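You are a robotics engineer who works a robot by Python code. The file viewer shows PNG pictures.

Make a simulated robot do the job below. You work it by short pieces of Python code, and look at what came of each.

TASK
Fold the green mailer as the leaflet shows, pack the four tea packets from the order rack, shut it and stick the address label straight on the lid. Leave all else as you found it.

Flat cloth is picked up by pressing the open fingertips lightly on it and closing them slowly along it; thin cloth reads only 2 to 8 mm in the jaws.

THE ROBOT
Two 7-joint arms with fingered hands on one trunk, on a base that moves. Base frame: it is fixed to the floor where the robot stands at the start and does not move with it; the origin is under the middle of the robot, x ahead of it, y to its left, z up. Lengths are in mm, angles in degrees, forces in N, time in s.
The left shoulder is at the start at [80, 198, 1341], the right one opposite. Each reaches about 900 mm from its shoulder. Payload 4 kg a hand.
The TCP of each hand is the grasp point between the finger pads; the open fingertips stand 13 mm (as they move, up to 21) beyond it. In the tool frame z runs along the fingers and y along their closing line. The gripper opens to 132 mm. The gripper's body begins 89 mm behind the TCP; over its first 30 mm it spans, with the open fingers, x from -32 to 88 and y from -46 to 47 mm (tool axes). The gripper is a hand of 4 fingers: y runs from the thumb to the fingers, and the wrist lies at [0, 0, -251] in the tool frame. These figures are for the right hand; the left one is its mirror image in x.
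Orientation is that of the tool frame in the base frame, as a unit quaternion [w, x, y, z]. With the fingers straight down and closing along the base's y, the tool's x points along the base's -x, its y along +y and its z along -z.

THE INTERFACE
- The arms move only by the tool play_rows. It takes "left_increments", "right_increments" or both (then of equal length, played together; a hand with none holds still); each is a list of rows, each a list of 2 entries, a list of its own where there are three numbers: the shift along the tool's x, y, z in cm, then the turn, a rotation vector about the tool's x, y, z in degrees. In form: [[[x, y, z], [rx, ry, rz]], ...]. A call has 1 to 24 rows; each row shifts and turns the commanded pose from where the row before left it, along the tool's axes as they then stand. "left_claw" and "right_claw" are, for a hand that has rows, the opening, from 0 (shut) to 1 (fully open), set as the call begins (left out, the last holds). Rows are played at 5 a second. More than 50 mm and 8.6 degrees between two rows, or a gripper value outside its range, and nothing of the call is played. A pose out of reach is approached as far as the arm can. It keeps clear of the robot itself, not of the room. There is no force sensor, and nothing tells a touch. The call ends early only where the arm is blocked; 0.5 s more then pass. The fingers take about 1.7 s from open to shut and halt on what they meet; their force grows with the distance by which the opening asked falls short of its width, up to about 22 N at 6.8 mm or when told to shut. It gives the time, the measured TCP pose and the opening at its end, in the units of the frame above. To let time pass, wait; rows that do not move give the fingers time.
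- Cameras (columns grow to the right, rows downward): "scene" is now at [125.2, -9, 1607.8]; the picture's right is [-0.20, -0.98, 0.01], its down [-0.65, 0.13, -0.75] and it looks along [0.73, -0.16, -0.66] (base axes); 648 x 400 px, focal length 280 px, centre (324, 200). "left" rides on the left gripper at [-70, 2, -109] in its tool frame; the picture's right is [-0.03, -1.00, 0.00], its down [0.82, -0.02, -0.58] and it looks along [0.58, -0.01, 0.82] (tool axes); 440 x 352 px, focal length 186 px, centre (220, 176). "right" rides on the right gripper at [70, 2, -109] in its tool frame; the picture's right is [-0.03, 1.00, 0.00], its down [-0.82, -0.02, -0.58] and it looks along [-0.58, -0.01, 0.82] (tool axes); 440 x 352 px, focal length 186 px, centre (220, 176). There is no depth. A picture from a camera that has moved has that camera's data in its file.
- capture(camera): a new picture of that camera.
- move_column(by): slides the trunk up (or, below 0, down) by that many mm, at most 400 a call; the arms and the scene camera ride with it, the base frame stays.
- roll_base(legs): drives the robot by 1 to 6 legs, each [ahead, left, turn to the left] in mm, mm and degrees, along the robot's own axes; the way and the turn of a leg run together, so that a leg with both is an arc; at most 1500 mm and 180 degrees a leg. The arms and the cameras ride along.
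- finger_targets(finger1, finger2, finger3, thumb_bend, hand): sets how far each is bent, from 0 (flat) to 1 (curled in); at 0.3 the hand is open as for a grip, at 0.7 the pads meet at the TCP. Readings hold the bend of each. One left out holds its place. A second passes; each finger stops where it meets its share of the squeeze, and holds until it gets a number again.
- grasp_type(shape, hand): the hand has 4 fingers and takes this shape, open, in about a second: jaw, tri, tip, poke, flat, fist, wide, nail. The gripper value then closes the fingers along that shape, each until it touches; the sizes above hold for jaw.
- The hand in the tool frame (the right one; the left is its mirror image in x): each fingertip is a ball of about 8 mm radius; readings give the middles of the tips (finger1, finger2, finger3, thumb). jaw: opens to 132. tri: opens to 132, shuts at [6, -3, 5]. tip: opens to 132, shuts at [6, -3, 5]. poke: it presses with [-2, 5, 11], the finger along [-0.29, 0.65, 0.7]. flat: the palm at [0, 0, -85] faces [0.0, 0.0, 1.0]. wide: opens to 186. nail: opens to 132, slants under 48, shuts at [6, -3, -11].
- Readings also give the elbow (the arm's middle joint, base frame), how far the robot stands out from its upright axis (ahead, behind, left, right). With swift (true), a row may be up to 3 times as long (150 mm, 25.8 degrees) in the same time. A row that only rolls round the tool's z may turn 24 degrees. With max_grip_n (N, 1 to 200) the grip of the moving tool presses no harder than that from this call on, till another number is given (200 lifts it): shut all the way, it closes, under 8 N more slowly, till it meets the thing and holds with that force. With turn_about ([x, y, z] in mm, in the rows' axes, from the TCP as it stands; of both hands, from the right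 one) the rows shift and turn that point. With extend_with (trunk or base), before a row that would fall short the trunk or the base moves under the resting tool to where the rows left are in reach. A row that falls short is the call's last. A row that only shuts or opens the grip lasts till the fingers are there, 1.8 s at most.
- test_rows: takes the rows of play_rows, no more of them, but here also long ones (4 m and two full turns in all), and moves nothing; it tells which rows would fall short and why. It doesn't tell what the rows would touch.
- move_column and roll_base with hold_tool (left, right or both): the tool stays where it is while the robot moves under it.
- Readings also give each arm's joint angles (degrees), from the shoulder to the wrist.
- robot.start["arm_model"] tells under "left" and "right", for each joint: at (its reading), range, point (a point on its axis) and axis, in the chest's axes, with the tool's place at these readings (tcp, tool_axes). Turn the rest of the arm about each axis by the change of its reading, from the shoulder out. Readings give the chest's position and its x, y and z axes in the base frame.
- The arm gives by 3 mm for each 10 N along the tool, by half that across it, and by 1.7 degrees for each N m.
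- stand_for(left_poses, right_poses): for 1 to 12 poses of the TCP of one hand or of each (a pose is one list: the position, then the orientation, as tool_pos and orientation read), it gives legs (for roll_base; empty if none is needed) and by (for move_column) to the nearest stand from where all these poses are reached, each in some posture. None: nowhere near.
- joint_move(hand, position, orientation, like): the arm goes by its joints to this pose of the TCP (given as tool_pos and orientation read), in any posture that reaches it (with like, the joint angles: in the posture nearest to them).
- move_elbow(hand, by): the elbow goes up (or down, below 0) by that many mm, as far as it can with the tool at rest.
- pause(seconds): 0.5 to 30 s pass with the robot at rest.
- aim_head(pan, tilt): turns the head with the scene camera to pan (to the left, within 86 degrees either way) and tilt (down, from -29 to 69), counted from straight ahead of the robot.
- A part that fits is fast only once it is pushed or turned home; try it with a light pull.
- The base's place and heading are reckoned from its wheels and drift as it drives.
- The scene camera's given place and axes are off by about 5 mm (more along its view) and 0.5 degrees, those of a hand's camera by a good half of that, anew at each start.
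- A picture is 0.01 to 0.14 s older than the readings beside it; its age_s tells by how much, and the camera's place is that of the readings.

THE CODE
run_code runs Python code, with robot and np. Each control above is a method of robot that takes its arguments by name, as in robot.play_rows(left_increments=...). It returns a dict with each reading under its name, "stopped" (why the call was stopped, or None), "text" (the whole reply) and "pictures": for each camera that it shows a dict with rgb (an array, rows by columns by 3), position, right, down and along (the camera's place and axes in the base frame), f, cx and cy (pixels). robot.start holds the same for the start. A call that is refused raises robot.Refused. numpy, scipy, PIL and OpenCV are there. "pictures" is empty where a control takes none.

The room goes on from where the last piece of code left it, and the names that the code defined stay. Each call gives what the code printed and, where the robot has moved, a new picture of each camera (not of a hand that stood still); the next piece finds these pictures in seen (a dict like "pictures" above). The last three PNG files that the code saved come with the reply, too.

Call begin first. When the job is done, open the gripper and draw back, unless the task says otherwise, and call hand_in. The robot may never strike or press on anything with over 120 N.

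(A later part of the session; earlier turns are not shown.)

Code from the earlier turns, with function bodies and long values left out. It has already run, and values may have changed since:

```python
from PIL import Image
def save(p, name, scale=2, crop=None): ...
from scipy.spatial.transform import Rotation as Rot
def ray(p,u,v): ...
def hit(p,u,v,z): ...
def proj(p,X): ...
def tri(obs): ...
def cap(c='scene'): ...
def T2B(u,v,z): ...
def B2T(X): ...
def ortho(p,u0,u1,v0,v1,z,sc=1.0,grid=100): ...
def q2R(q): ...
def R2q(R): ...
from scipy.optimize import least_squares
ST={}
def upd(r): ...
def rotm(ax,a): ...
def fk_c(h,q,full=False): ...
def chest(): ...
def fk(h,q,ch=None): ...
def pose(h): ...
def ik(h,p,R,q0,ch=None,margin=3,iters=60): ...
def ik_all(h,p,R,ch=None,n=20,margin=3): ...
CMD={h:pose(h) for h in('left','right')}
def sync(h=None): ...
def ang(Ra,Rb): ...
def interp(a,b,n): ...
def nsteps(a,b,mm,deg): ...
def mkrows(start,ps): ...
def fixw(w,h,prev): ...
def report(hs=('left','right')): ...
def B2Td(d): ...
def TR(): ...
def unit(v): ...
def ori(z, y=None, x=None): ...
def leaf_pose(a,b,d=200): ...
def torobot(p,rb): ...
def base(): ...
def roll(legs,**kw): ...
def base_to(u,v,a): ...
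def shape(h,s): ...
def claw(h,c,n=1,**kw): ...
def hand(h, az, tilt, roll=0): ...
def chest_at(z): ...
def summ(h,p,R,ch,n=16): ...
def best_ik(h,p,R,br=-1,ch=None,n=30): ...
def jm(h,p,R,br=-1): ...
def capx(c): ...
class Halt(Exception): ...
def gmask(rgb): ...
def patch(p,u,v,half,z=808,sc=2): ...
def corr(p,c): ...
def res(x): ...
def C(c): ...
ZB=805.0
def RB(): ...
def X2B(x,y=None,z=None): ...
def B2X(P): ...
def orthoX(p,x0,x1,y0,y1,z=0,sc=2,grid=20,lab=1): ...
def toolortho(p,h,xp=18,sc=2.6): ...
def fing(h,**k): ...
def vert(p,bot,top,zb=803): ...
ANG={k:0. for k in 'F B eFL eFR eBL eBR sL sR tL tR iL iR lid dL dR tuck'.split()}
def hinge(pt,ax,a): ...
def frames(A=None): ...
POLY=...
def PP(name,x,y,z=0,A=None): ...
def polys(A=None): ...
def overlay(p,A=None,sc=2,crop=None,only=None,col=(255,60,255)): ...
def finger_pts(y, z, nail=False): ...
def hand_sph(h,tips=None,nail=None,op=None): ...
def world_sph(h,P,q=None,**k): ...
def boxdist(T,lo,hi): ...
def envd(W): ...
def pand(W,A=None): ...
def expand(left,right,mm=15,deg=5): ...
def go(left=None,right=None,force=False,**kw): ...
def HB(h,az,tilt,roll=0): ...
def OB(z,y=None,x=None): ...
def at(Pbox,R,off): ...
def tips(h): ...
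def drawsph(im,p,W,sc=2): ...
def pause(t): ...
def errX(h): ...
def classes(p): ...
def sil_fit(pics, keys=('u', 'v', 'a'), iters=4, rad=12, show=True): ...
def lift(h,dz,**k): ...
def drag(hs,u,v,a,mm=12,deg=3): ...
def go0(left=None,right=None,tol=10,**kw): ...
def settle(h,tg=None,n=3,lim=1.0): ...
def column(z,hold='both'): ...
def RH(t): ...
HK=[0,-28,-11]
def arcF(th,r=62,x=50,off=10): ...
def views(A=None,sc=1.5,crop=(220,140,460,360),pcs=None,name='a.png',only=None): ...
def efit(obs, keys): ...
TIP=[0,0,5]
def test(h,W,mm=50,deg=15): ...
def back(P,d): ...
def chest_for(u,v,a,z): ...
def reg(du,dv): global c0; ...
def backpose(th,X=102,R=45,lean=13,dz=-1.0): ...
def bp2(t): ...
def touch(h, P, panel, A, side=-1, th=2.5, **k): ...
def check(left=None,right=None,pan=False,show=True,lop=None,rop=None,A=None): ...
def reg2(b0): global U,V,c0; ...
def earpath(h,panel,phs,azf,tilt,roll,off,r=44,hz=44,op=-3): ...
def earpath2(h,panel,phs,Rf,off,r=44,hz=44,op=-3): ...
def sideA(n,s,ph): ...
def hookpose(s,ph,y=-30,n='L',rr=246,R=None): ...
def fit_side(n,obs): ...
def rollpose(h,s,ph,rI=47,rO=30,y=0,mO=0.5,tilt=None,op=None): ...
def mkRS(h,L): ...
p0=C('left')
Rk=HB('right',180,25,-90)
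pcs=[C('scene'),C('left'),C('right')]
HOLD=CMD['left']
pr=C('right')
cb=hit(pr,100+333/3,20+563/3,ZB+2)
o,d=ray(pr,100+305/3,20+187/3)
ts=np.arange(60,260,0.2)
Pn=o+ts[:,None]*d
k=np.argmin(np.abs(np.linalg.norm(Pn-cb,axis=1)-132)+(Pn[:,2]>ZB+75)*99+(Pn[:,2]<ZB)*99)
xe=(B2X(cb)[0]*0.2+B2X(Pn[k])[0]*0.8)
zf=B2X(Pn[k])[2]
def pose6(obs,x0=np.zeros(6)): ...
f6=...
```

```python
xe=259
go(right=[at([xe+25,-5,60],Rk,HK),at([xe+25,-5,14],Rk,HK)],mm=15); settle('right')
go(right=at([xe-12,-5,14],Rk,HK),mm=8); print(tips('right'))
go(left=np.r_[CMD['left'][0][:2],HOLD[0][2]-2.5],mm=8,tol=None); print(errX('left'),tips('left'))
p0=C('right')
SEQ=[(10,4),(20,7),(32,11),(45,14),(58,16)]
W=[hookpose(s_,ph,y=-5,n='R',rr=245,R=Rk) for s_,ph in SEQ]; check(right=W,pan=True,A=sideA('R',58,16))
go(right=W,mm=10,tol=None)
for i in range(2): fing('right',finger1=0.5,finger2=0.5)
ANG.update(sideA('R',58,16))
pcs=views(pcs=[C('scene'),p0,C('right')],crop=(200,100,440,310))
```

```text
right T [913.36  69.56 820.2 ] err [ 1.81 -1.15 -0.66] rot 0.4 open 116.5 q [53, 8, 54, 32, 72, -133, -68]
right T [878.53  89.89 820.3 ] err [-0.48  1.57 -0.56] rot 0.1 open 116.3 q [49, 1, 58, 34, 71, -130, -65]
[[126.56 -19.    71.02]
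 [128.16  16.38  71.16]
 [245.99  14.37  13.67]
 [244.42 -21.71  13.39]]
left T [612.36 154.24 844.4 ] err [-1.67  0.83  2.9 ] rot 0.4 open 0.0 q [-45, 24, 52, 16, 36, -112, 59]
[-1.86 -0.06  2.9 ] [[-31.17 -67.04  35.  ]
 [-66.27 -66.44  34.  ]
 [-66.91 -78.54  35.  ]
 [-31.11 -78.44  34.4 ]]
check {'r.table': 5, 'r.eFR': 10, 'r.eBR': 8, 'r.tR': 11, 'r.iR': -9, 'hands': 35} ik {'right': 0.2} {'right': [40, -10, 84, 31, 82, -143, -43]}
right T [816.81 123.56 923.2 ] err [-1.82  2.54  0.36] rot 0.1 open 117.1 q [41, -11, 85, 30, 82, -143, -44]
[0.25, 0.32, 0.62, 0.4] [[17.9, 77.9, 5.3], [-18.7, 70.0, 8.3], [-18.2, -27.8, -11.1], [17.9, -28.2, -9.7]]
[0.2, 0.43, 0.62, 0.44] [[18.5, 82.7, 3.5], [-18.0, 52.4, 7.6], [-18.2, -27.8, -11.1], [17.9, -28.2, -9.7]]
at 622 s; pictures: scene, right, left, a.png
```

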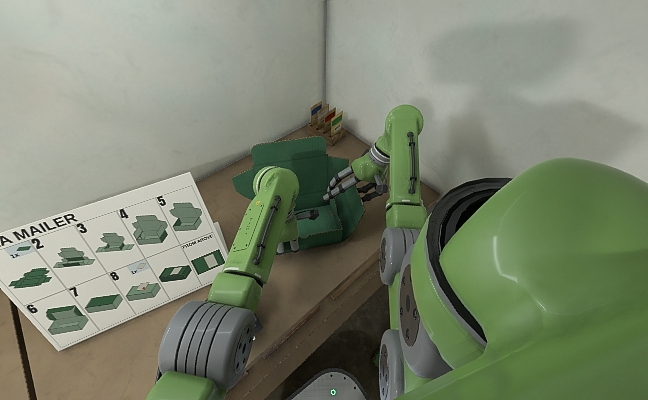

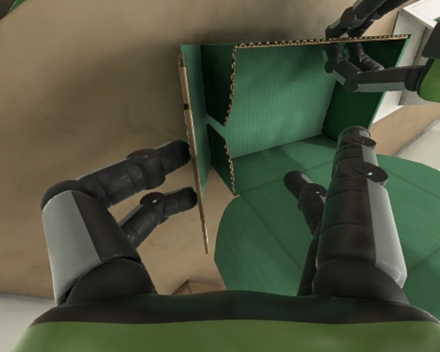

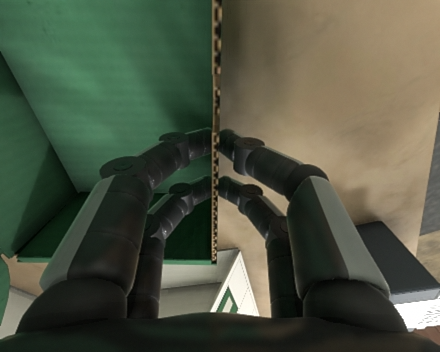

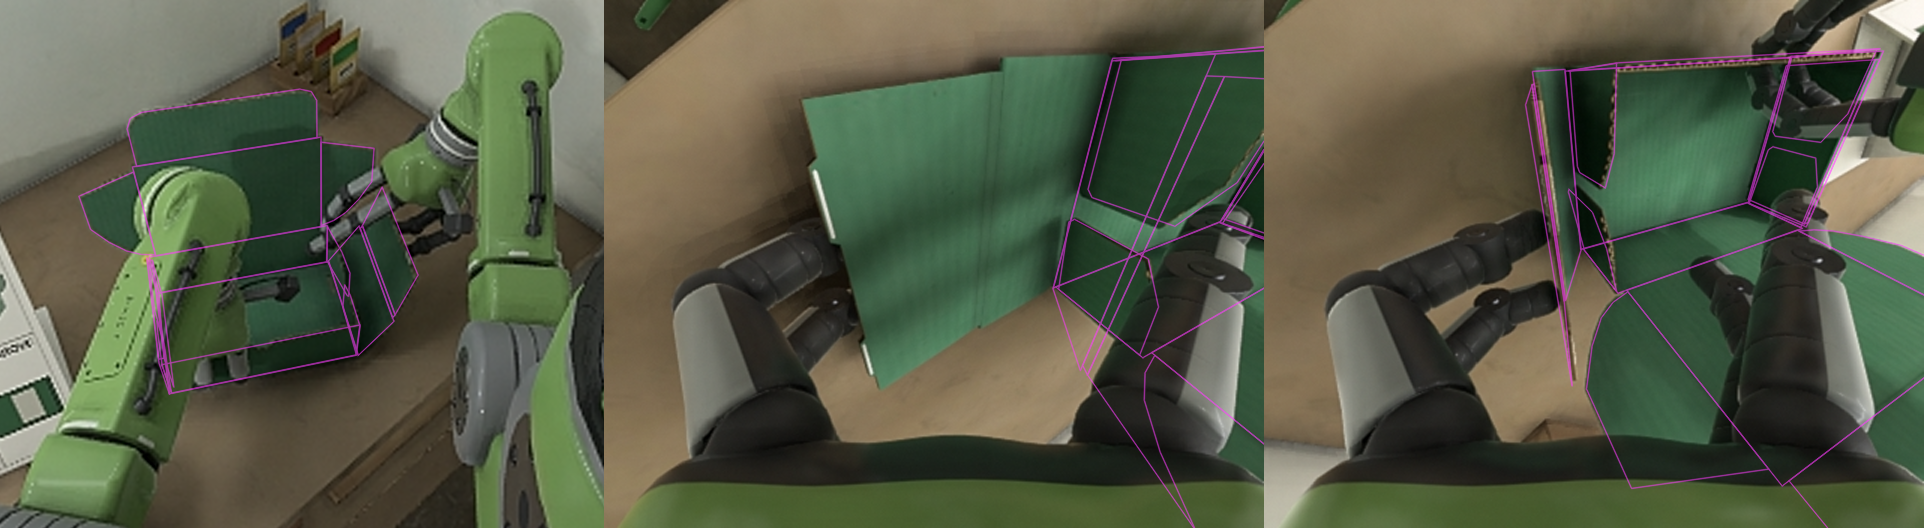

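```python
for i in range(3):
    if ST['right_fingertips'][0][1]>50 or ST['right_fingertips'][1][1]>50: fing('right',finger1=0.5,finger2=0.5)
SEQ=[(67,19),(77,21),(86,23),(90,27),(90,36)]
W=[hookpose(s_,ph,y=-3,n='R',rr=243,R=Rk) for s_,ph in SEQ]; check(right=W)
go(right=W,mm=10,tol=None); p0=C('right'); im0=overlay(p0,A=sideA('R',90,36),sc=1.5)
Image.fromarray(im0).save('a.png')
```

```text
[0.24, 0.5, 0.62, 0.41] [[18.0, 79.3, 4.7], [-18.3, 41.0, 4.4], [-18.2, -27.8, -11.1], [17.9, -28.2, -9.7]]
[0.22, 0.5, 0.62, 0.4] [[18.0, 81.0, 3.6], [-18.3, 41.0, 4.4], [-18.2, -27.8, -11.1], [17.9, -28.2, -9.7]]
[0.26, 0.5, 0.62, 0.4] [[17.4, 76.0, 7.0], [-18.3, 41.0, 4.4], [-18.2, -27.8, -11.1], [17.9, -28.2, -9.7]]
check {'hands': 6} ik {'right': 0.2} {'right': [29, -15, 88, 34, 78, -137, -36]}
right T [738.36 167.41 935.  ] err [-2.29  1.9   1.69] rot 0.1 open 96.3 q [30, -16, 89, 34, 78, -137, -37]
at 628 s; pictures: scene, right, a.png
```

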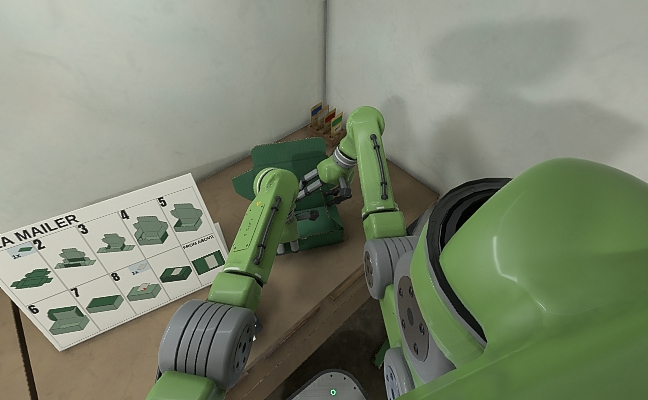

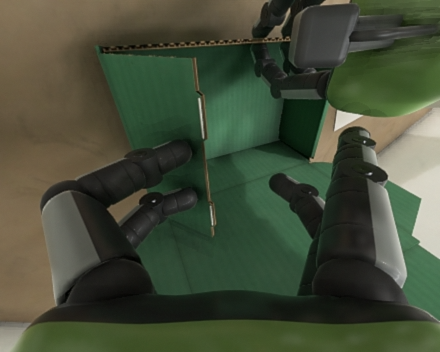

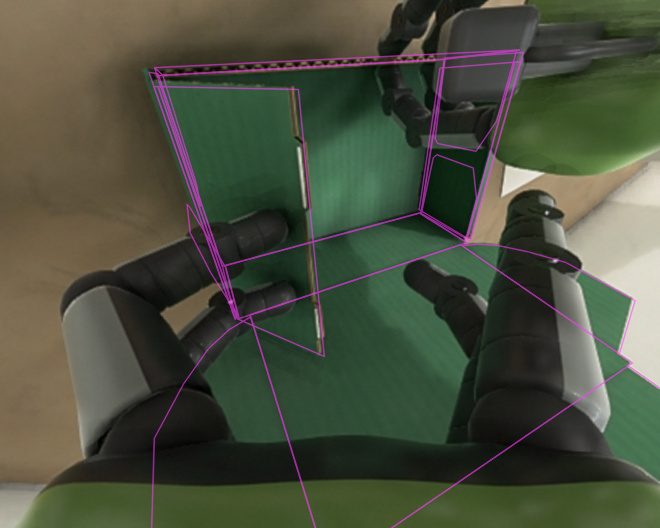

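```python
import inspect
ANG.update(sideA('R',90,36))
pcs=views()
print(POLY)
```

```text
{'base': [(-112.5, -72), (112.5, -72), (112.5, 72), (-112.5, 72)], 'F': [(-110, -72), (110, -72), (110, -143), (-110, -143)], 'B': [(-110, 72), (110, 72), (110, 143), (-110, 143)], 'lid': [(-102, 143), (102, 143), (102, 283), (-102, 283)], 'tuck': [(-97.5, 283), (97.5, 283), (97.5, 332), (92, 344), (80, 349), (-80, 349), (-92, 344), (-97.5, 332)], 'eFL': [(-110, -75), (-173, -75), (-177, -79), (-177, -125), (-153, -138), (-110, -141)], 'eBL': [(-110, 75), (-173, 75), (-177, 79), (-177, 125), (-153, 138), (-110, 141)], 'sL': [(-112.5, -73), (-185, -73), (-185, 73), (-112.5, 73)], 'tL': [(-185, -68), (-191, -68), (-191, 68), (-185, 68)], 'iL': [(-191, -68), (-261, -66), (-261, 66), (-191, 68)], 'dL': [(-102, 145), (-118, 150), (-133, 160), (-149, 179), (-164, 204), (-164, 255), (-102, 276)], 'eFR': [(110, -75), (173, -75), (177, -79), (177, -125), (153, -138), (110, -141)], 'eBR': [(110, 75), (173, 75), (177, 79), (177, 125), (153, 138), (110, 141)], 'sR': [(112.5, -73), (185, -73), (185, 73), (112.5, 73)], 'tR': [(185, -68), (191, -68), (191, 68), (185, 68)], 'iR': [(191, -68), (261, -66), (261, 66), (191, 68)], 'dR': [(102, 145), (118, 150), (133, 160), (149, 179), (164, 204), (164, 255), (102, 276)]}
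at 628 s; pictures: a.png
```

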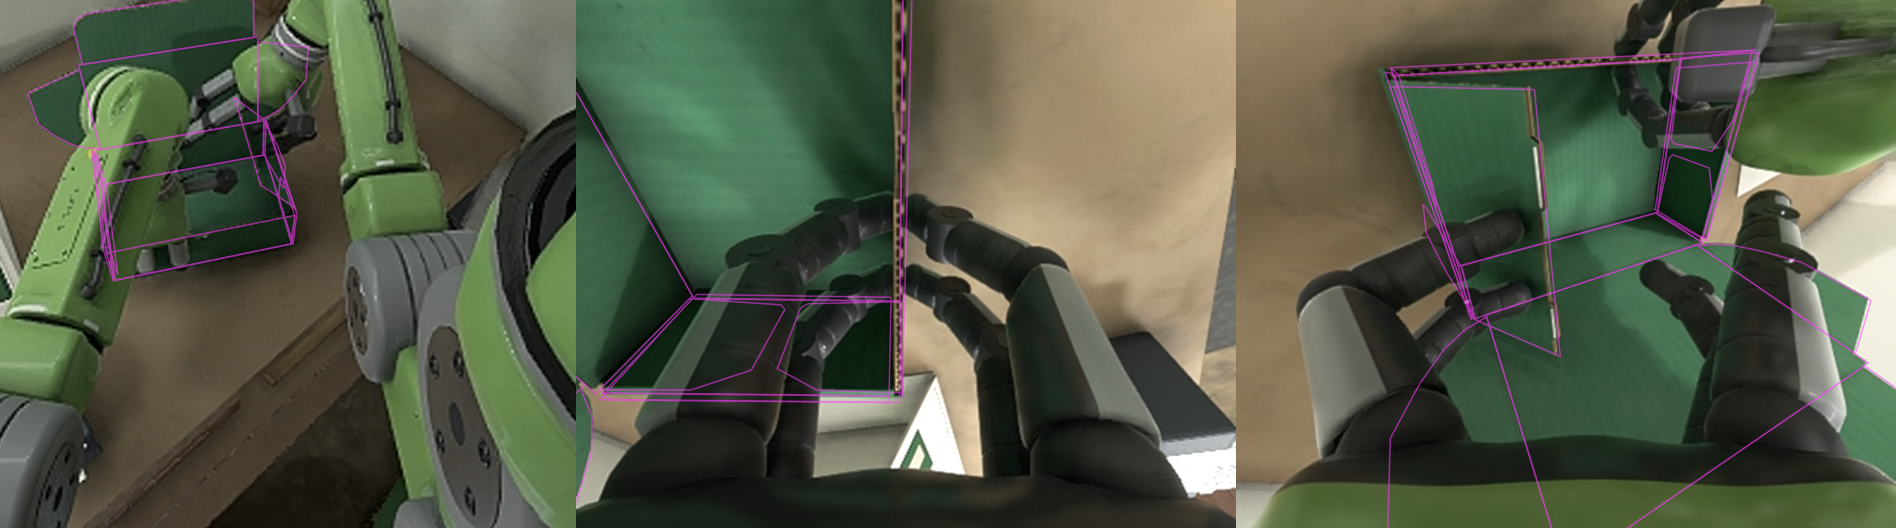

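```python
print(np.round(tips('right'),1), np.round(tips('left'),1))
print(np.round(RB().T@pose('right')[1],2), B2X(pose('right')[0]))
```

```text
[[-20.4 -18.5 162.3]
 [ 16.9  17.  143.3]
 [ 86.9  16.1 127.9]
 [ 85.  -20.3 126.9]] [[-30.2 -67.3  34.8]
 [-65.6 -67.3  33.9]
 [-66.1 -79.4  34.8]
 [-30.3 -79.1  34.1]]
[[-0.02 -0.91 -0.42]
 [-1.    0.01  0.01]
 [-0.    0.42 -0.91]] [ 55.63  -1.92 130.  ]
at 628 s; pictures: none, as the robot has not moved
```

```python
fing('right',finger1=0.5)
print(np.round(tips('right'),1))
print(np.round(B2X(hookpose(90,36,y=0,n='R')[0]),1), np.round(B2X(CMD['right'][0]),1))
for ph in (50,64,78,92):
    P=hookpose(90,ph,y=0,n='R'); print(ph,np.round(B2X(P[0]),1)); check(right=P,pan=True,A=sideA('R',90,ph))
```

```text
[0.25, 0.5, 0.62, 0.4] [[17.8, 79.3, 4.2], [-18.3, 41.0, 4.4], [-17.4, -28.3, -9.5], [17.9, -26.7, -10.9]]
[[-18.4 -18.6 159.2]
 [ 16.8  16.9 142.9]
 [ 85.4  15.  126.3]
 [ 84.  -20.3 128.2]]
[ 56.8   0.5 130.7] [ 58.6  -2.5 128.3]
50 [ 44.6   0.5 123.2]
check {'r.iR': 1, 'hands': 3} ik {'right': 0.2} {'right': [27, -15, 86, 34, 76, -134, -37]}
64 [ 34.5   0.5 113. ]
check {'r.iR': 1, 'hands': 2} ik {'right': 0.2} {'right': [26, -15, 85, 35, 74, -132, -38]}
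78 [ 27.1   0.5 100.7]
check {'r.iR': 1, 'hands': 2} ik {'right': 0.2} {'right': [25, -15, 83, 36, 73, -130, -39]}
92 [22.8  0.5 87.1]
check {'r.iR': -5, 'hands': 1} ik {'right': 0.3} {'right': [24, -15, 80, 37, 71, -127, -40]}
at 629 s; pictures: scene, right
```

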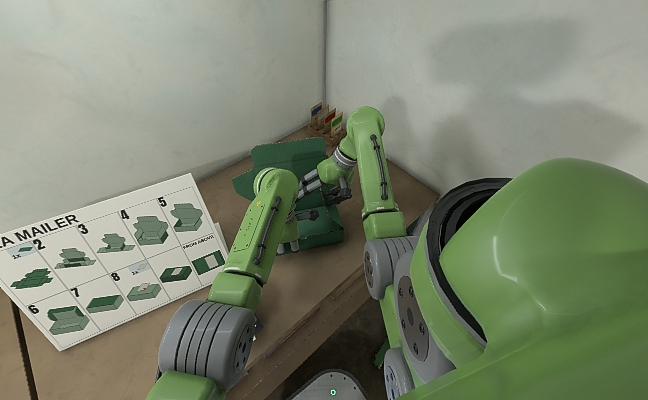

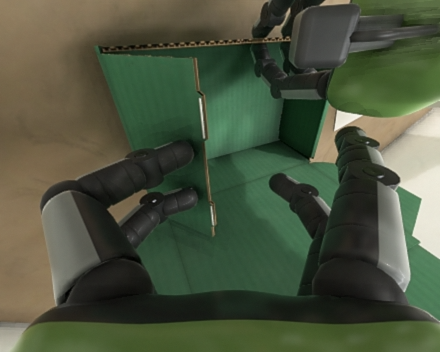

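```python
go(right=hookpose(90,36,y=18,n='R'),mm=6,tol=None,force=True)
for ph in (50,64,78,92):
    P=hookpose(90,ph,y=18,n='R'); check(right=P,pan=True,A=sideA('R',90,ph))
print(ST['right_fingertips'], errX('right'))
```

```text
right T [747.49 186.5  936.5 ] err [-1.61  1.68  0.76] rot 0.1 open 74.9 q [29, -9, 85, 31, 77, -136, -38]
check {'r.iR': 1, 'hands': 23} ik {'right': 0.0} {'right': [27, -9, 83, 31, 75, -133, -38]}
check {'r.iR': 1, 'hands': 21} ik {'right': 0.2} {'right': [26, -9, 81, 33, 74, -131, -38]}
check {'r.iR': 1, 'hands': 19} ik {'right': 0.3} {'right': [25, -9, 79, 34, 72, -129, -39]}
check {'r.iR': -5, 'hands': 18} ik {'right': 0.3} {'right': [24, -9, 77, 35, 70, -127, -41]}
[[18.3, 60.7, 9.1], [-18.3, 41.0, 4.4], [-17.4, -28.3, -9.5], [18.4, -27.3, -10.6]] [-2.21  0.71  0.76]
at 631 s; pictures: scene, right
```

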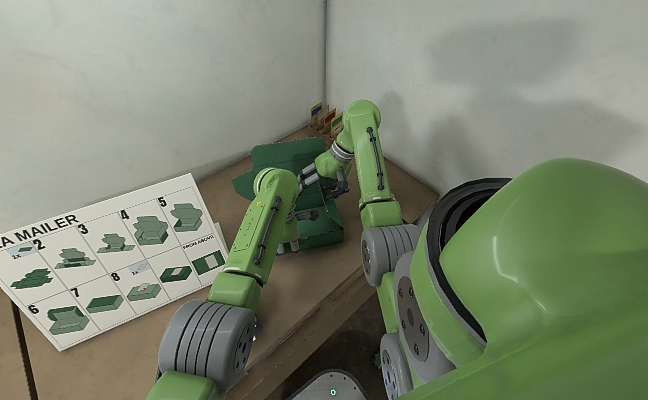

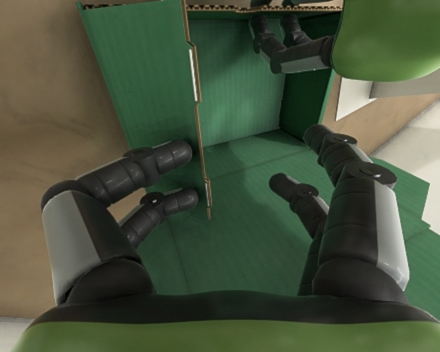

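```python
go(right=[hookpose(90,ph,y=18,n='R') for ph in (46,56,66,76,84,92)],mm=5,tol=None,force=True)
ANG.update(sideA('R',90,92))
print(ST['right_fingertips'], errX('right'), errX('left')); print(np.round(tips('right'),1))
pcs=views()
```

```text
right T [716.46 203.71 892.  ] err [-2.77  2.72 -0.11] rot 0.2 open 55.3 q [25, -10, 78, 35, 70, -126, -42]
[[17.8, 41.7, 4.6], [-18.3, 41.0, 4.4], [-18.4, -27.2, -10.8], [18.4, -28.1, -11.1]] [-3.73  1.07 -0.11] [-1.11 -0.83  2.7 ]
[[-21.    2.4 100.3]
 [-19.7  38.5 100.3]
 [ 48.6  37.5  85.4]
 [ 49.    0.7  85.2]]
at 634 s; pictures: scene, right, a.png
```

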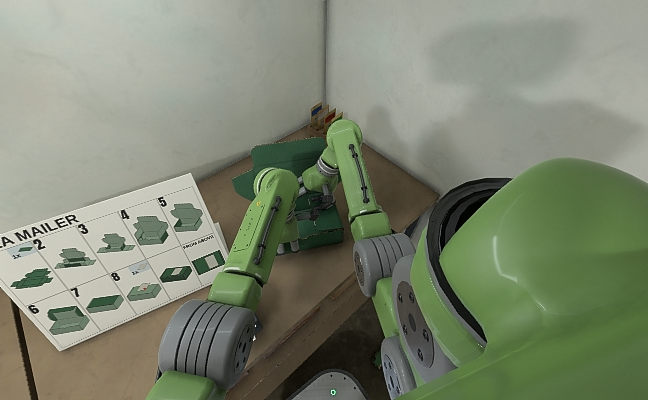

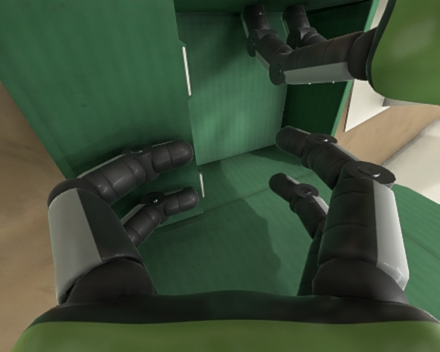

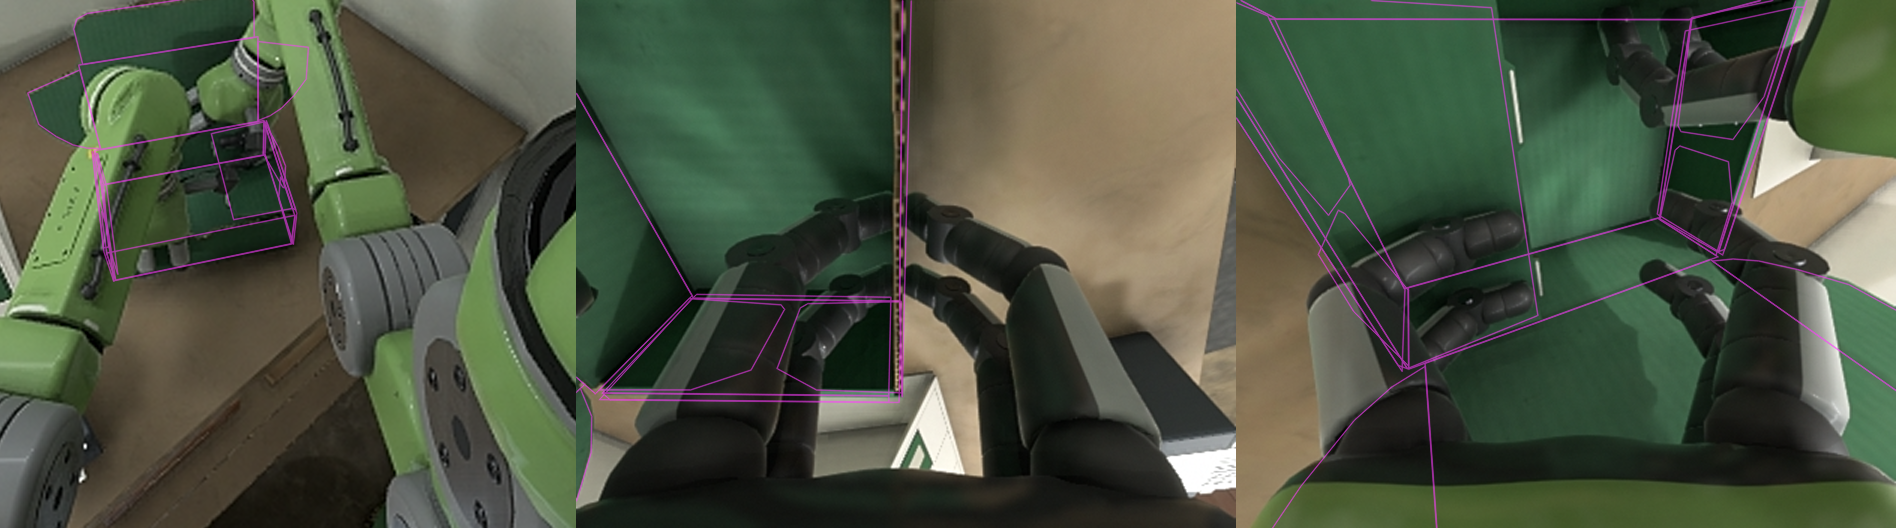

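```python
W=[hookpose(90,ph,y=18,n='R') for ph in (78,64,50,40)]
P=W[-1]; W.append((P[0]+RB()@[14,0,55],P[1]))
check(right=W)
go(right=W,mm=8,tol=None,force=True)
ANG.update(sideA('R',52,37))
print(np.round(tips('right'),1))
pcs=views()
```

```text
check {'hands': 25} ik {'right': 0.3} {'right': [30, -6, 92, 23, 83, -144, -31]}
right T [755.91 181.5  988.6 ] err [-2.27  1.6  -0.28] rot 0.2 open 55.5 q [30, -7, 94, 24, 85, -145, -30]
[[ 24.3   1.7 197. ]
 [ 25.7  37.8 197. ]
 [ 94.1  36.7 181.5]
 [ 94.2  -0.1 181.8]]
at 638 s; pictures: scene, right, a.png
```

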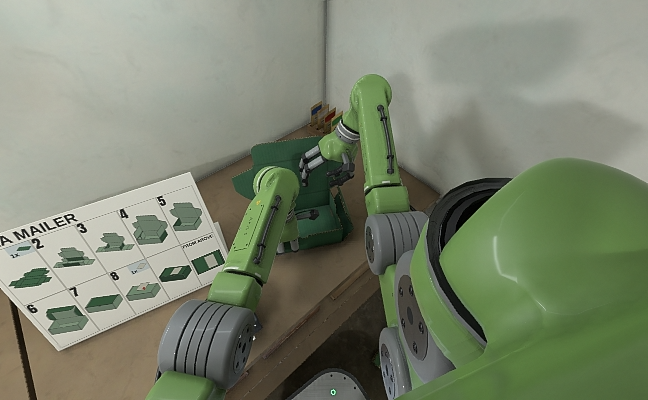

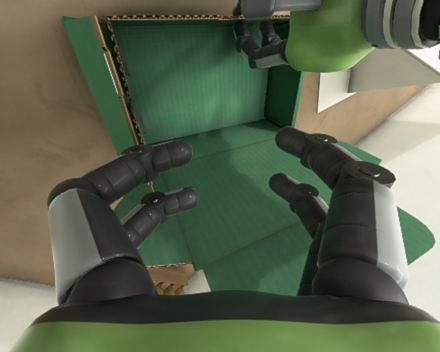

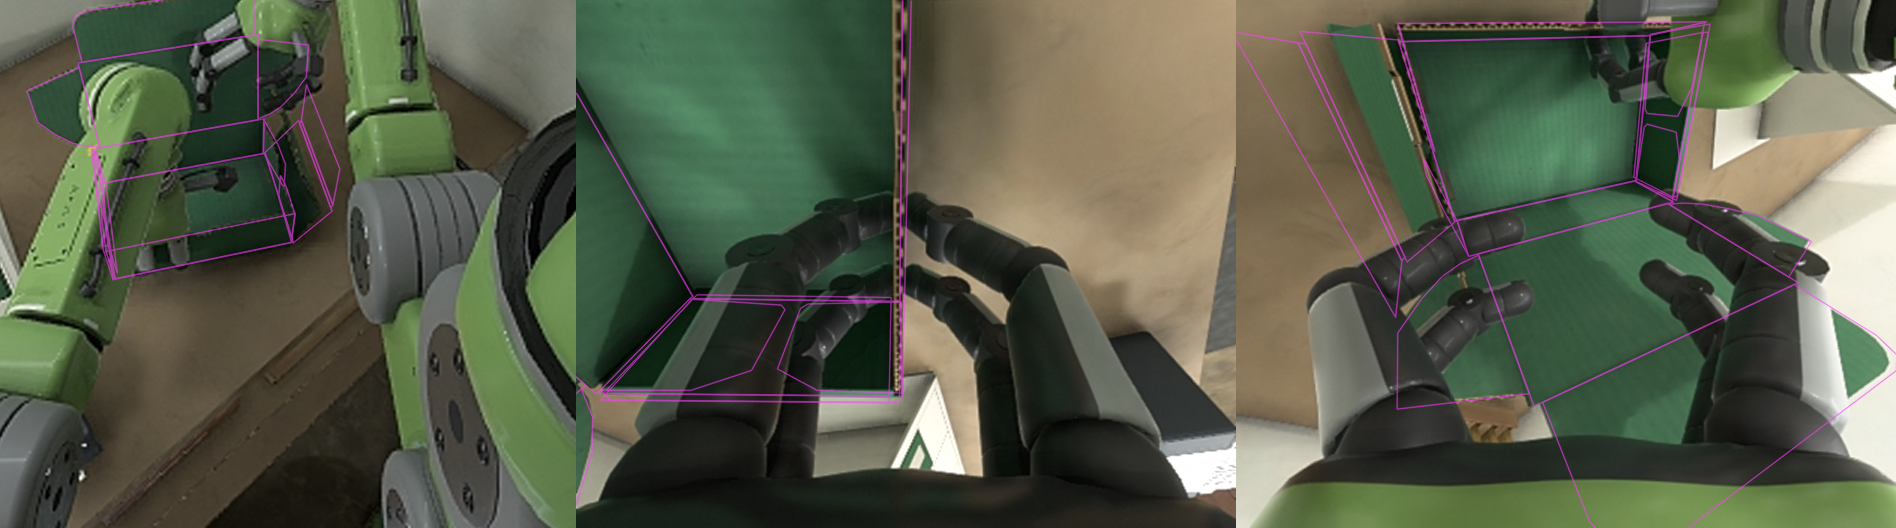

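```python
p=pcs[2]; save(p,'b.png',4,(40,0,220,220))
from scipy.optimize import least_squares
def res(x):
    A=sideA('R',*x)
    return np.r_[proj(p,X2B(PP('iR',261,-66,-1,A)))-[96,16],proj(p,X2B(PP('iR',191,-68,-2.5,A)))-[62,17]]
r=least_squares(res,[60,37]); print(r.x,r.fun)
ANG.update(sideA('R',*r.x)); views(pcs=pcs)
T0=dict(tilt=58,op=78)
RS=mkRS('right',[(46,33,T0),(54,38,T0),(65,42,T0),(78,48,T0),(90,58,{}),(90,72,{}),(90,86,{}),(90,100,{}),(90,114,{}),(90,128,{}),(90,142,{}),(90,154,{}),(90,164,dict(rI=45))])
for s_,ph,P,op in RS:
    print(s_,ph,np.round(B2X(P[0])),round(op),np.round(RB().T@P[1][:,2],2),np.round(RB().T@P[1][:,0],2)); check(right=P,rop=op)
```

```text
[67.36 43.38] [-0.07  2.39  0.83  9.36]
46 33 [214.   0.  65.] 78 [-0.85 -0.   -0.53] [-0. -1. -0.]
check {'r.table': 17, 'r.wall': 3} ik {'right': 0.1} {'right': [58, 26, 42, 8, 105, -145, -64]}
54 38 [195.  -0.  75.] 78 [-0.85 -0.   -0.53] [-0. -1. -0.]
check {'r.table': 27, 'r.wall': 20} ik {'right': 0.0} {'right': [56, 21, 50, 8, 107, -145, -61]}
65 42 [169.   0.  83.] 78 [-0.85 -0.   -0.53] [-0. -1. -0.]
check {} ik {'right': 0.0} {'right': [54, 14, 57, 10, 108, -145, -58]}
78 48 [136.  -0.  84.] 78 [-0.85 -0.   -0.53] [-0. -1. -0.]
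check {} ik {'right': 0.0} {'right': [51, 8, 62, 13, 107, -142, -57]}
90 58 [104.  -0.  73.] 80 [-0.86 -0.   -0.51] [-0. -1.  0.]
check {'r.table': 24} ik {'right': 0.0} {'right': [48, 4, 62, 16, 106, -137, -59]}
90 72 [99.  0. 69.] 76 [-0.79 -0.   -0.61] [-0. -1.  0.]
check {'r.table': 24} ik {'right': 0.0} {'right': [45, 0, 66, 21, 99, -134, -57]}
90 86 [96.  0. 64.] 71 [-0.7  -0.   -0.71] [-0. -1.  0.]
check {'r.table': 24} ik {'right': 0.0} {'right': [42, -4, 69, 27, 92, -132, -55]}
90 100 [95. -0. 58.] 65 [-0.61 -0.   -0.8 ] [-0. -1.  0.]
check {'r.table': 24} ik {'right': 0.3} {'right': [39, -7, 71, 31, 84, -131, -54]}
90 114 [94. -0. 52.] 58 [-0.5  -0.   -0.87] [-0. -1. -0.]
check {'r.table': 24} ik {'right': 0.3} {'right': [36, -10, 72, 35, 76, -129, -52]}
90 128 [95. -0. 47.] 50 [-0.38 -0.   -0.93] [-0. -1.  0.]
check {'r.table': 24, 'hands': 34} ik {'right': 0.2} {'right': [32, -11, 72, 39, 69, -129, -50]}
90 142 [98. -0. 42.] 41 [-0.25 -0.   -0.97] [-0. -1.  0.]
check {'r.table': 24, 'hands': 34} ik {'right': 0.3} {'right': [28, -12, 71, 42, 60, -128, -47]}
90 154 [101.   0.  38.] 32 [-0.13 -0.   -0.99] [-0. -1. -0.]
check {'r.table': 24, 'hands': 34} ik {'right': 0.3} {'right': [25, -12, 71, 44, 53, -128, -45]}
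90 164 [104.  -0.  36.] 25 [-0.08 -0.   -1.  ] [-0. -1. -0.]
check {'r.table': 24, 'hands': 35} ik {'right': 0.3} {'right': [23, -12, 70, 44, 50, -128, -44]}
at 638 s; pictures: b.png, a.png
```

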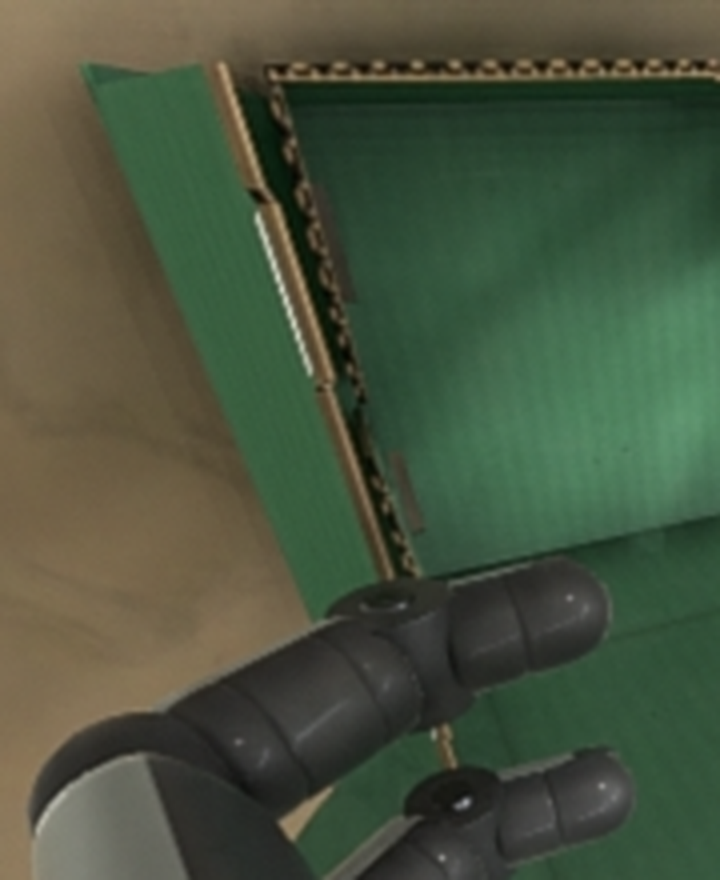

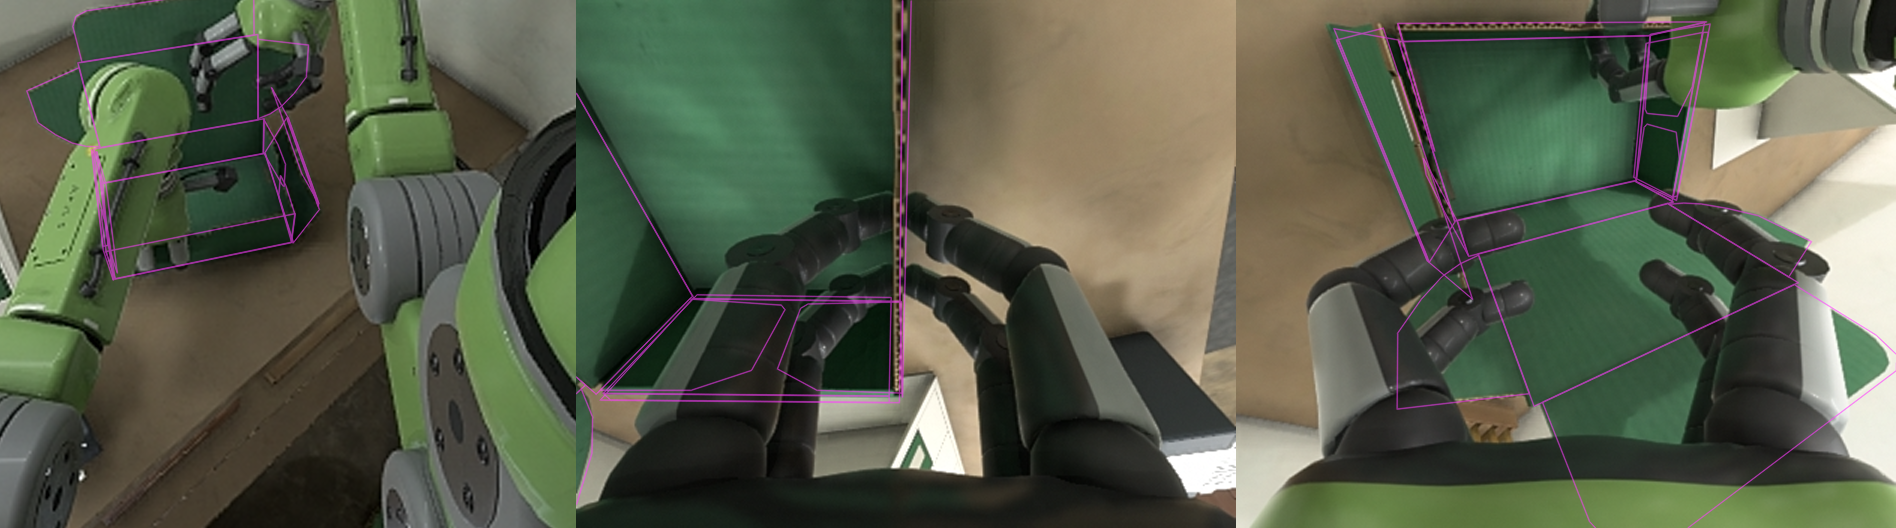

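```python
RS=mkRS('right',[(58,39,T0),(67,43,T0),(78,48,T0),(90,58,{}),(90,72,{}),(90,86,{}),(90,100,{}),(90,114,{}),(90,128,{}),(90,142,{}),(90,154,{}),(90,164,dict(rI=45))])
P0=RS[0][2]; print(np.round(B2X(P0[0])))
W=[(X2B([110,10,205]),CMD['right'][1]),(X2B([165,0,205]),P0[1])]
check(right=W,pan=True)
W2=[(X2B([192,0,170]),P0[1]),(X2B([192,0,110]),P0[1]),P0]
check(right=W+W2,pan=True,rop=78)
test('right',W+W2)
```

```text
[186.   0.  78.]
check {} ik {'right': 0.7} {'right': [54, 11, 81, 2, 130, -164, -31]}
check {'r.table': 31, 'r.wall': 23} ik {'right': 0.7} {'right': [56, 18, 45, 23, 116, -153, -49]}
every row is in reach
at 638 s; pictures: scene
```

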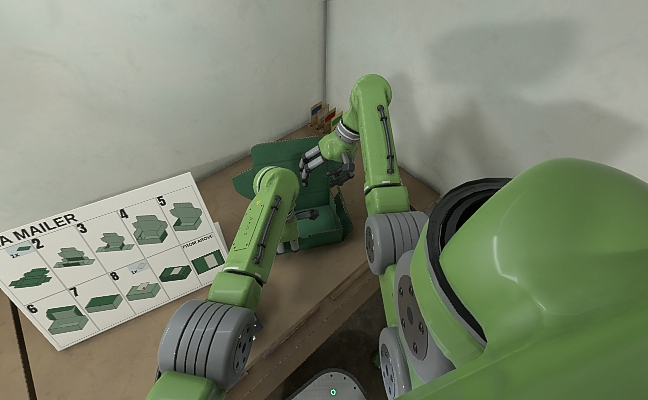

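```python
W=[(X2B([140,8,190]),HB('right',180,30,-90)),(X2B([185,0,165]),HB('right',180,40,-90))]
check(right=W,pan=True)
go(right=W,mm=15)
shape('right','jaw'); claw('right',78/132,2)
W2=[(X2B([192,0,115]),HB('right',180,54,-90)),P0]
check(right=W2,pan=True)
go(right=W2,mm=10)
print(np.round(tips('right'),1))
pcs=views()
```

```text
check {} ik {'right': 0.2} {'right': [50, 5, 84, 10, 103, -153, -42]}
right T [851.58 110.   970.8 ] err [-1.45  2.5   0.8 ] rot 0.3 open 55.5 q [51, 4, 84, 10, 104, -154, -42]
check {'r.table': 29, 'r.wall': 28} ik {'right': 0.0} {'right': [55, 18, 52, 11, 109, -146, -58]}
right T [852.04 108.59 882.3 ] err [-1.69  1.47 -1.19] rot 0.2 open 78.9 q [56, 18, 52, 10, 109, -148, -58]
[[153.2 -17.8 114.1]
 [153.5  18.1 114. ]
 [204.6  19.   34.1]
 [204.2 -17.4  33.6]]
at 646 s; pictures: scene, right, a.png
```

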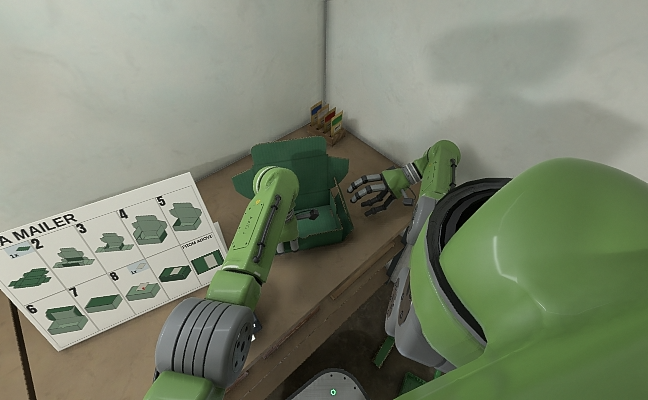

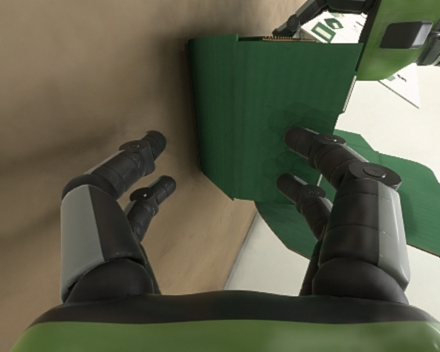

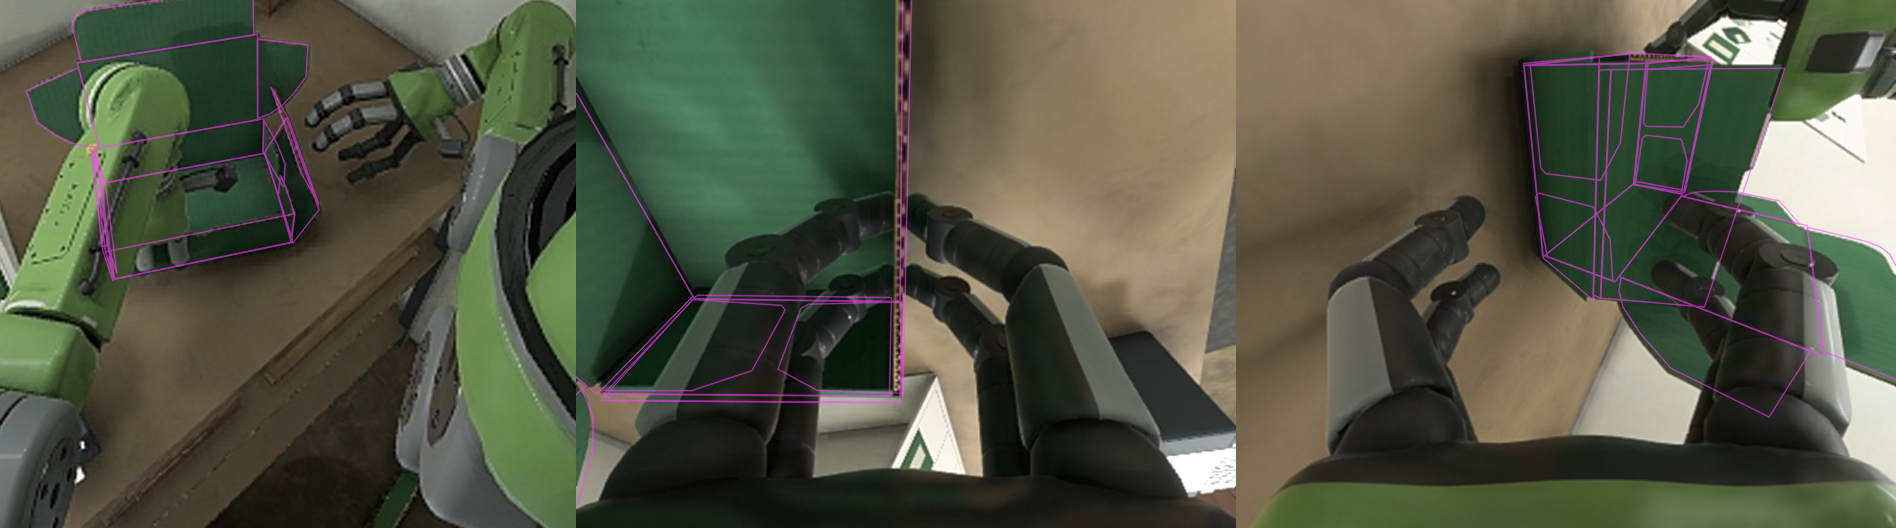

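```python
for s_,ph,P,op in RS[1:8]:
    go(right=P,rc=op/132,mm=5,tol=None,force=True,quiet=True)
    print(s_,ph,round(op),ST['right_opening'],np.round(errX('right'),1),np.round(errX('left'),1))
ANG.update(sideA('R',s_,ph))
pcs=views()
```

```text
67 43 78 78.9 [-1.4  1.7 -0.6] [-0.9 -0.8  2.7]
78 48 78 78.5 [-1.3  1.3  0.4] [-1.  -0.9  2.7]
90 58 80 80.0 [-2.1  0.4  1.7] [-1.  -0.9  2.7]
90 72 76 61.7 [-1.7  1.   1.2] [-2.7 -1.3  2.3]
90 86 71 68.0 [-3.  -0.  -1.6] [-2.3 -1.3  2.3]
90 100 65 57.6 [-2.4 -0.3 -1.7] [-1.3 -1.4  1.8]
90 114 58 58.1 [-3.8  0.9  1.1] [-1.  -1.4  1.9]
at 654 s; pictures: scene, right, a.png
```

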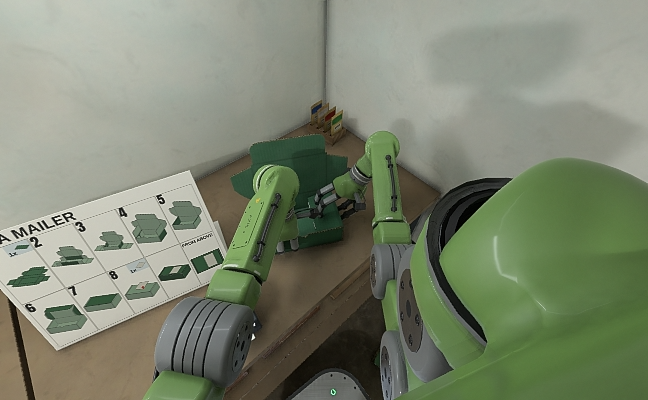

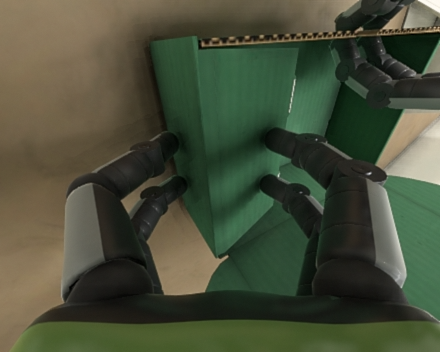

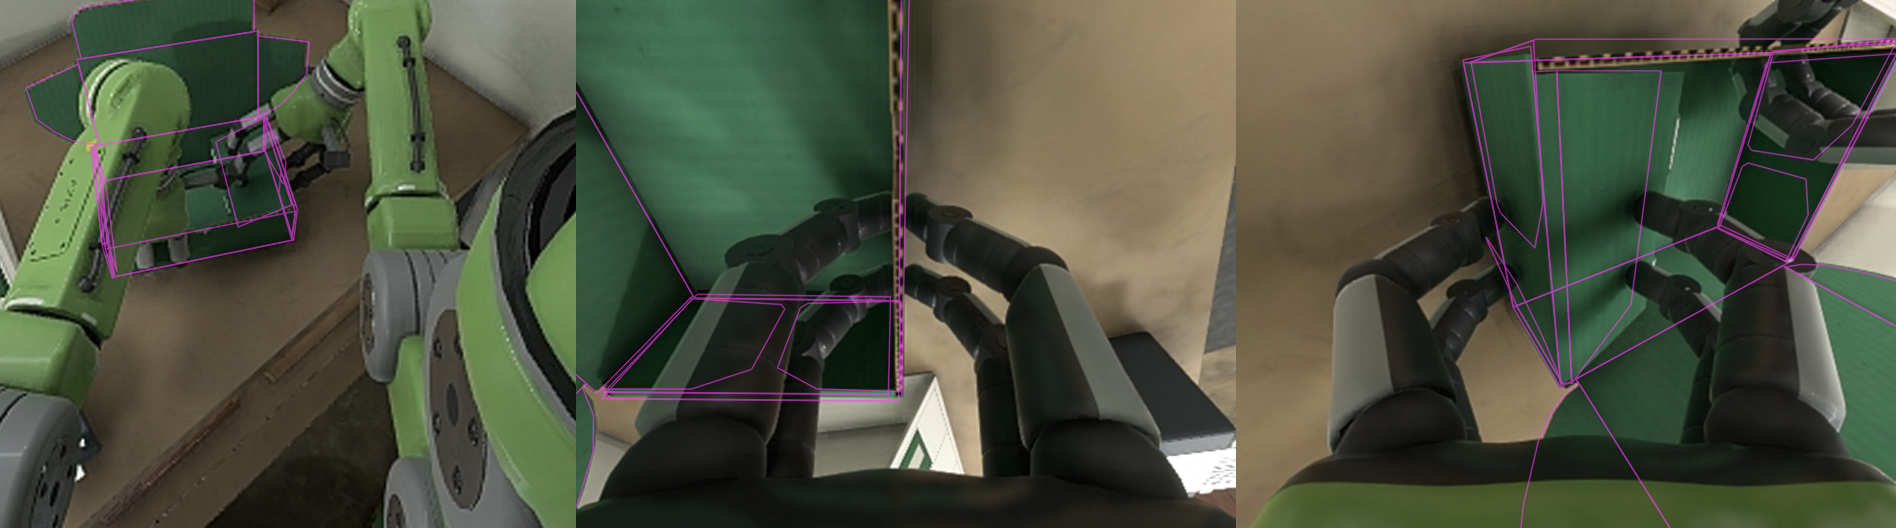

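```python
for s_,ph,P,op in RS[8:]:
    go(right=P,rc=op/132,mm=4,tol=None,force=True,quiet=True)
    print(s_,ph,round(op),ST['right_opening'],np.round(errX('right'),1),np.round(errX('left'),1))
ANG.update(sideA('R',s_,ph))
print(np.round(tips('right'),1))
pcs=views()
```

```text
90 128 50 45.6 [-3.   0.4 -1.1] [-1.  -1.3  1.9]
90 142 41 41.9 [-1.9  0.9  1.3] [-1.  -1.4  1.9]
90 154 32 36.0 [-2.5  0.8  0.4] [-0.7 -1.4  1.9]
90 164 25 26.6 [-2.2  2.3  0.8] [-0.7 -1.4  1.9]
[[ 87.7 -15.8  35. ]
 [ 86.3  20.3  35.9]
 [119.3  19.3  31.3]
 [119.7 -16.1  32.1]]
at 659 s; pictures: scene, right, a.png
```

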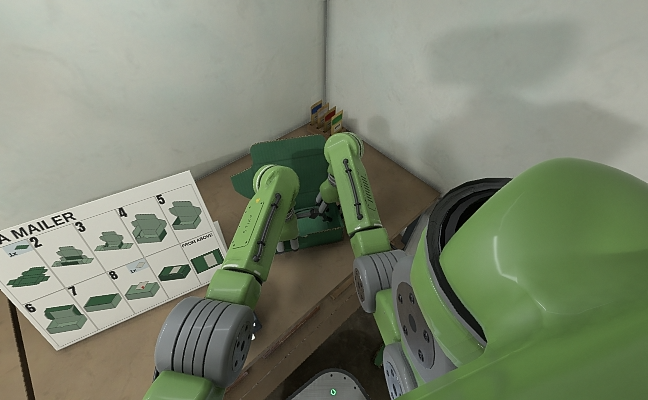

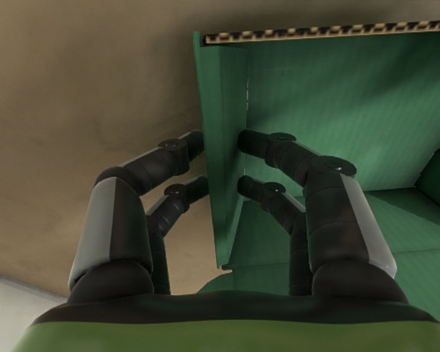

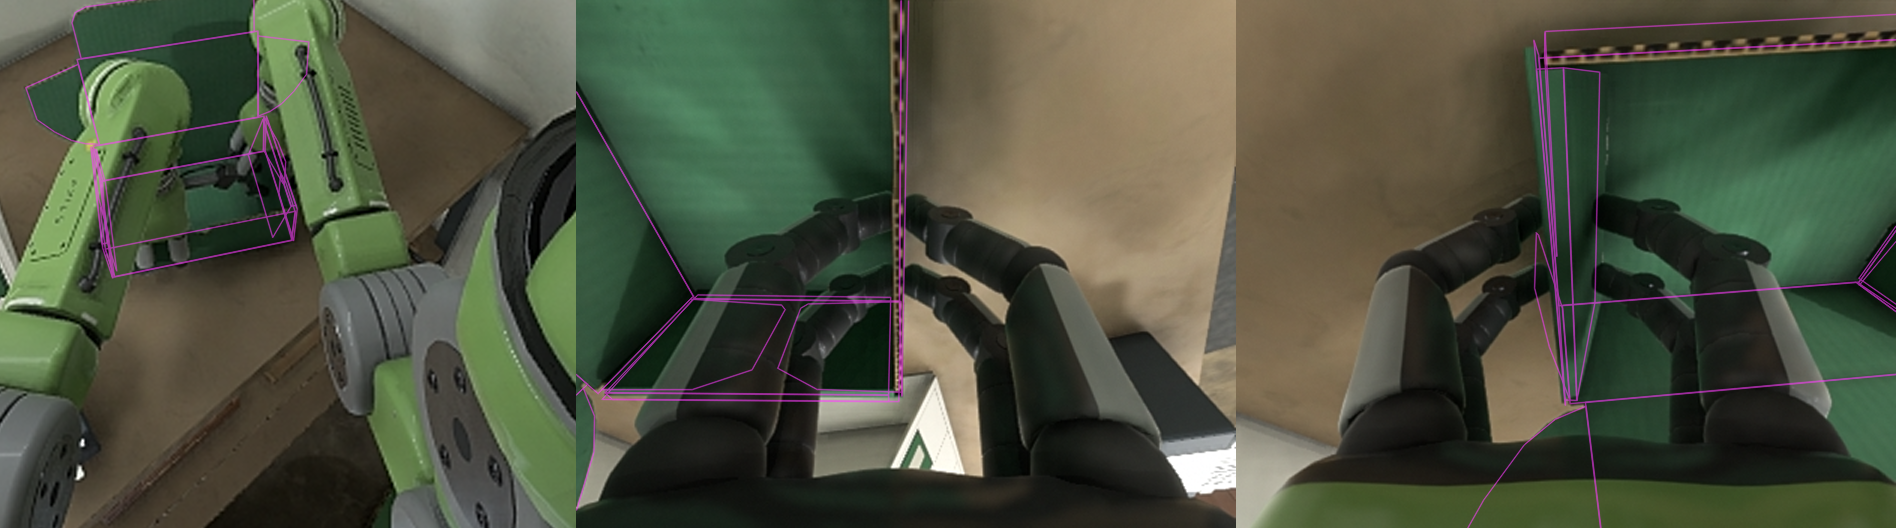

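```python
Rv=HB('right',180,0,-90)
go(right=at([102,0,33],Rv,TIP),rc=0.3,mm=4,tol=None,force=True)
go(right=at([102,0,13],Rv,TIP),mm=4,tol=None,force=True)
print(np.round(tips('right'),1))
go(right=at([107,0,13],Rv,TIP),rc=0.0,mm=1,tol=None,force=True)
claw('right',0,5)
print(np.round(tips('right'),1),ST['right_opening'],ST['right_fingertips'])
ANG.update(sideA('R',90,180))
pcs=views()
```

```text
right T [778.11 148.74 843.6 ] err [-1.94  1.71  0.6 ] rot 0.5 open 33.4 q [21, -13, 69, 48, 48, -131, -41]
right T [778.79 147.37 821.9 ] err [-1.26  0.34 -1.1 ] rot 0.4 open 39.2 q [21, -12, 66, 48, 46, -127, -44]
[[ 73.8 -17.8  13. ]
 [ 73.1  17.5  11.9]
 [129.   17.2  11.8]
 [128.7 -18.1  11.9]]
right T [784.25 146.03 821.1 ] err [-0.19  1.39 -1.9 ] rot 0.5 open 22.6 q [22, -12, 66, 48, 45, -127, -44]
[[ 96.1 -17.2  13. ]
 [ 96.6  19.   13.4]
 [115.   19.   13.1]
 [115.2 -17.6  11.8]] 14.1 [[18.2, 11.5, 1.9], [-18.0, 11.4, 1.5], [-18.2, -7.0, 2.0], [18.4, -7.6, 3.2]]
at 664 s; pictures: scene, right, a.png
```

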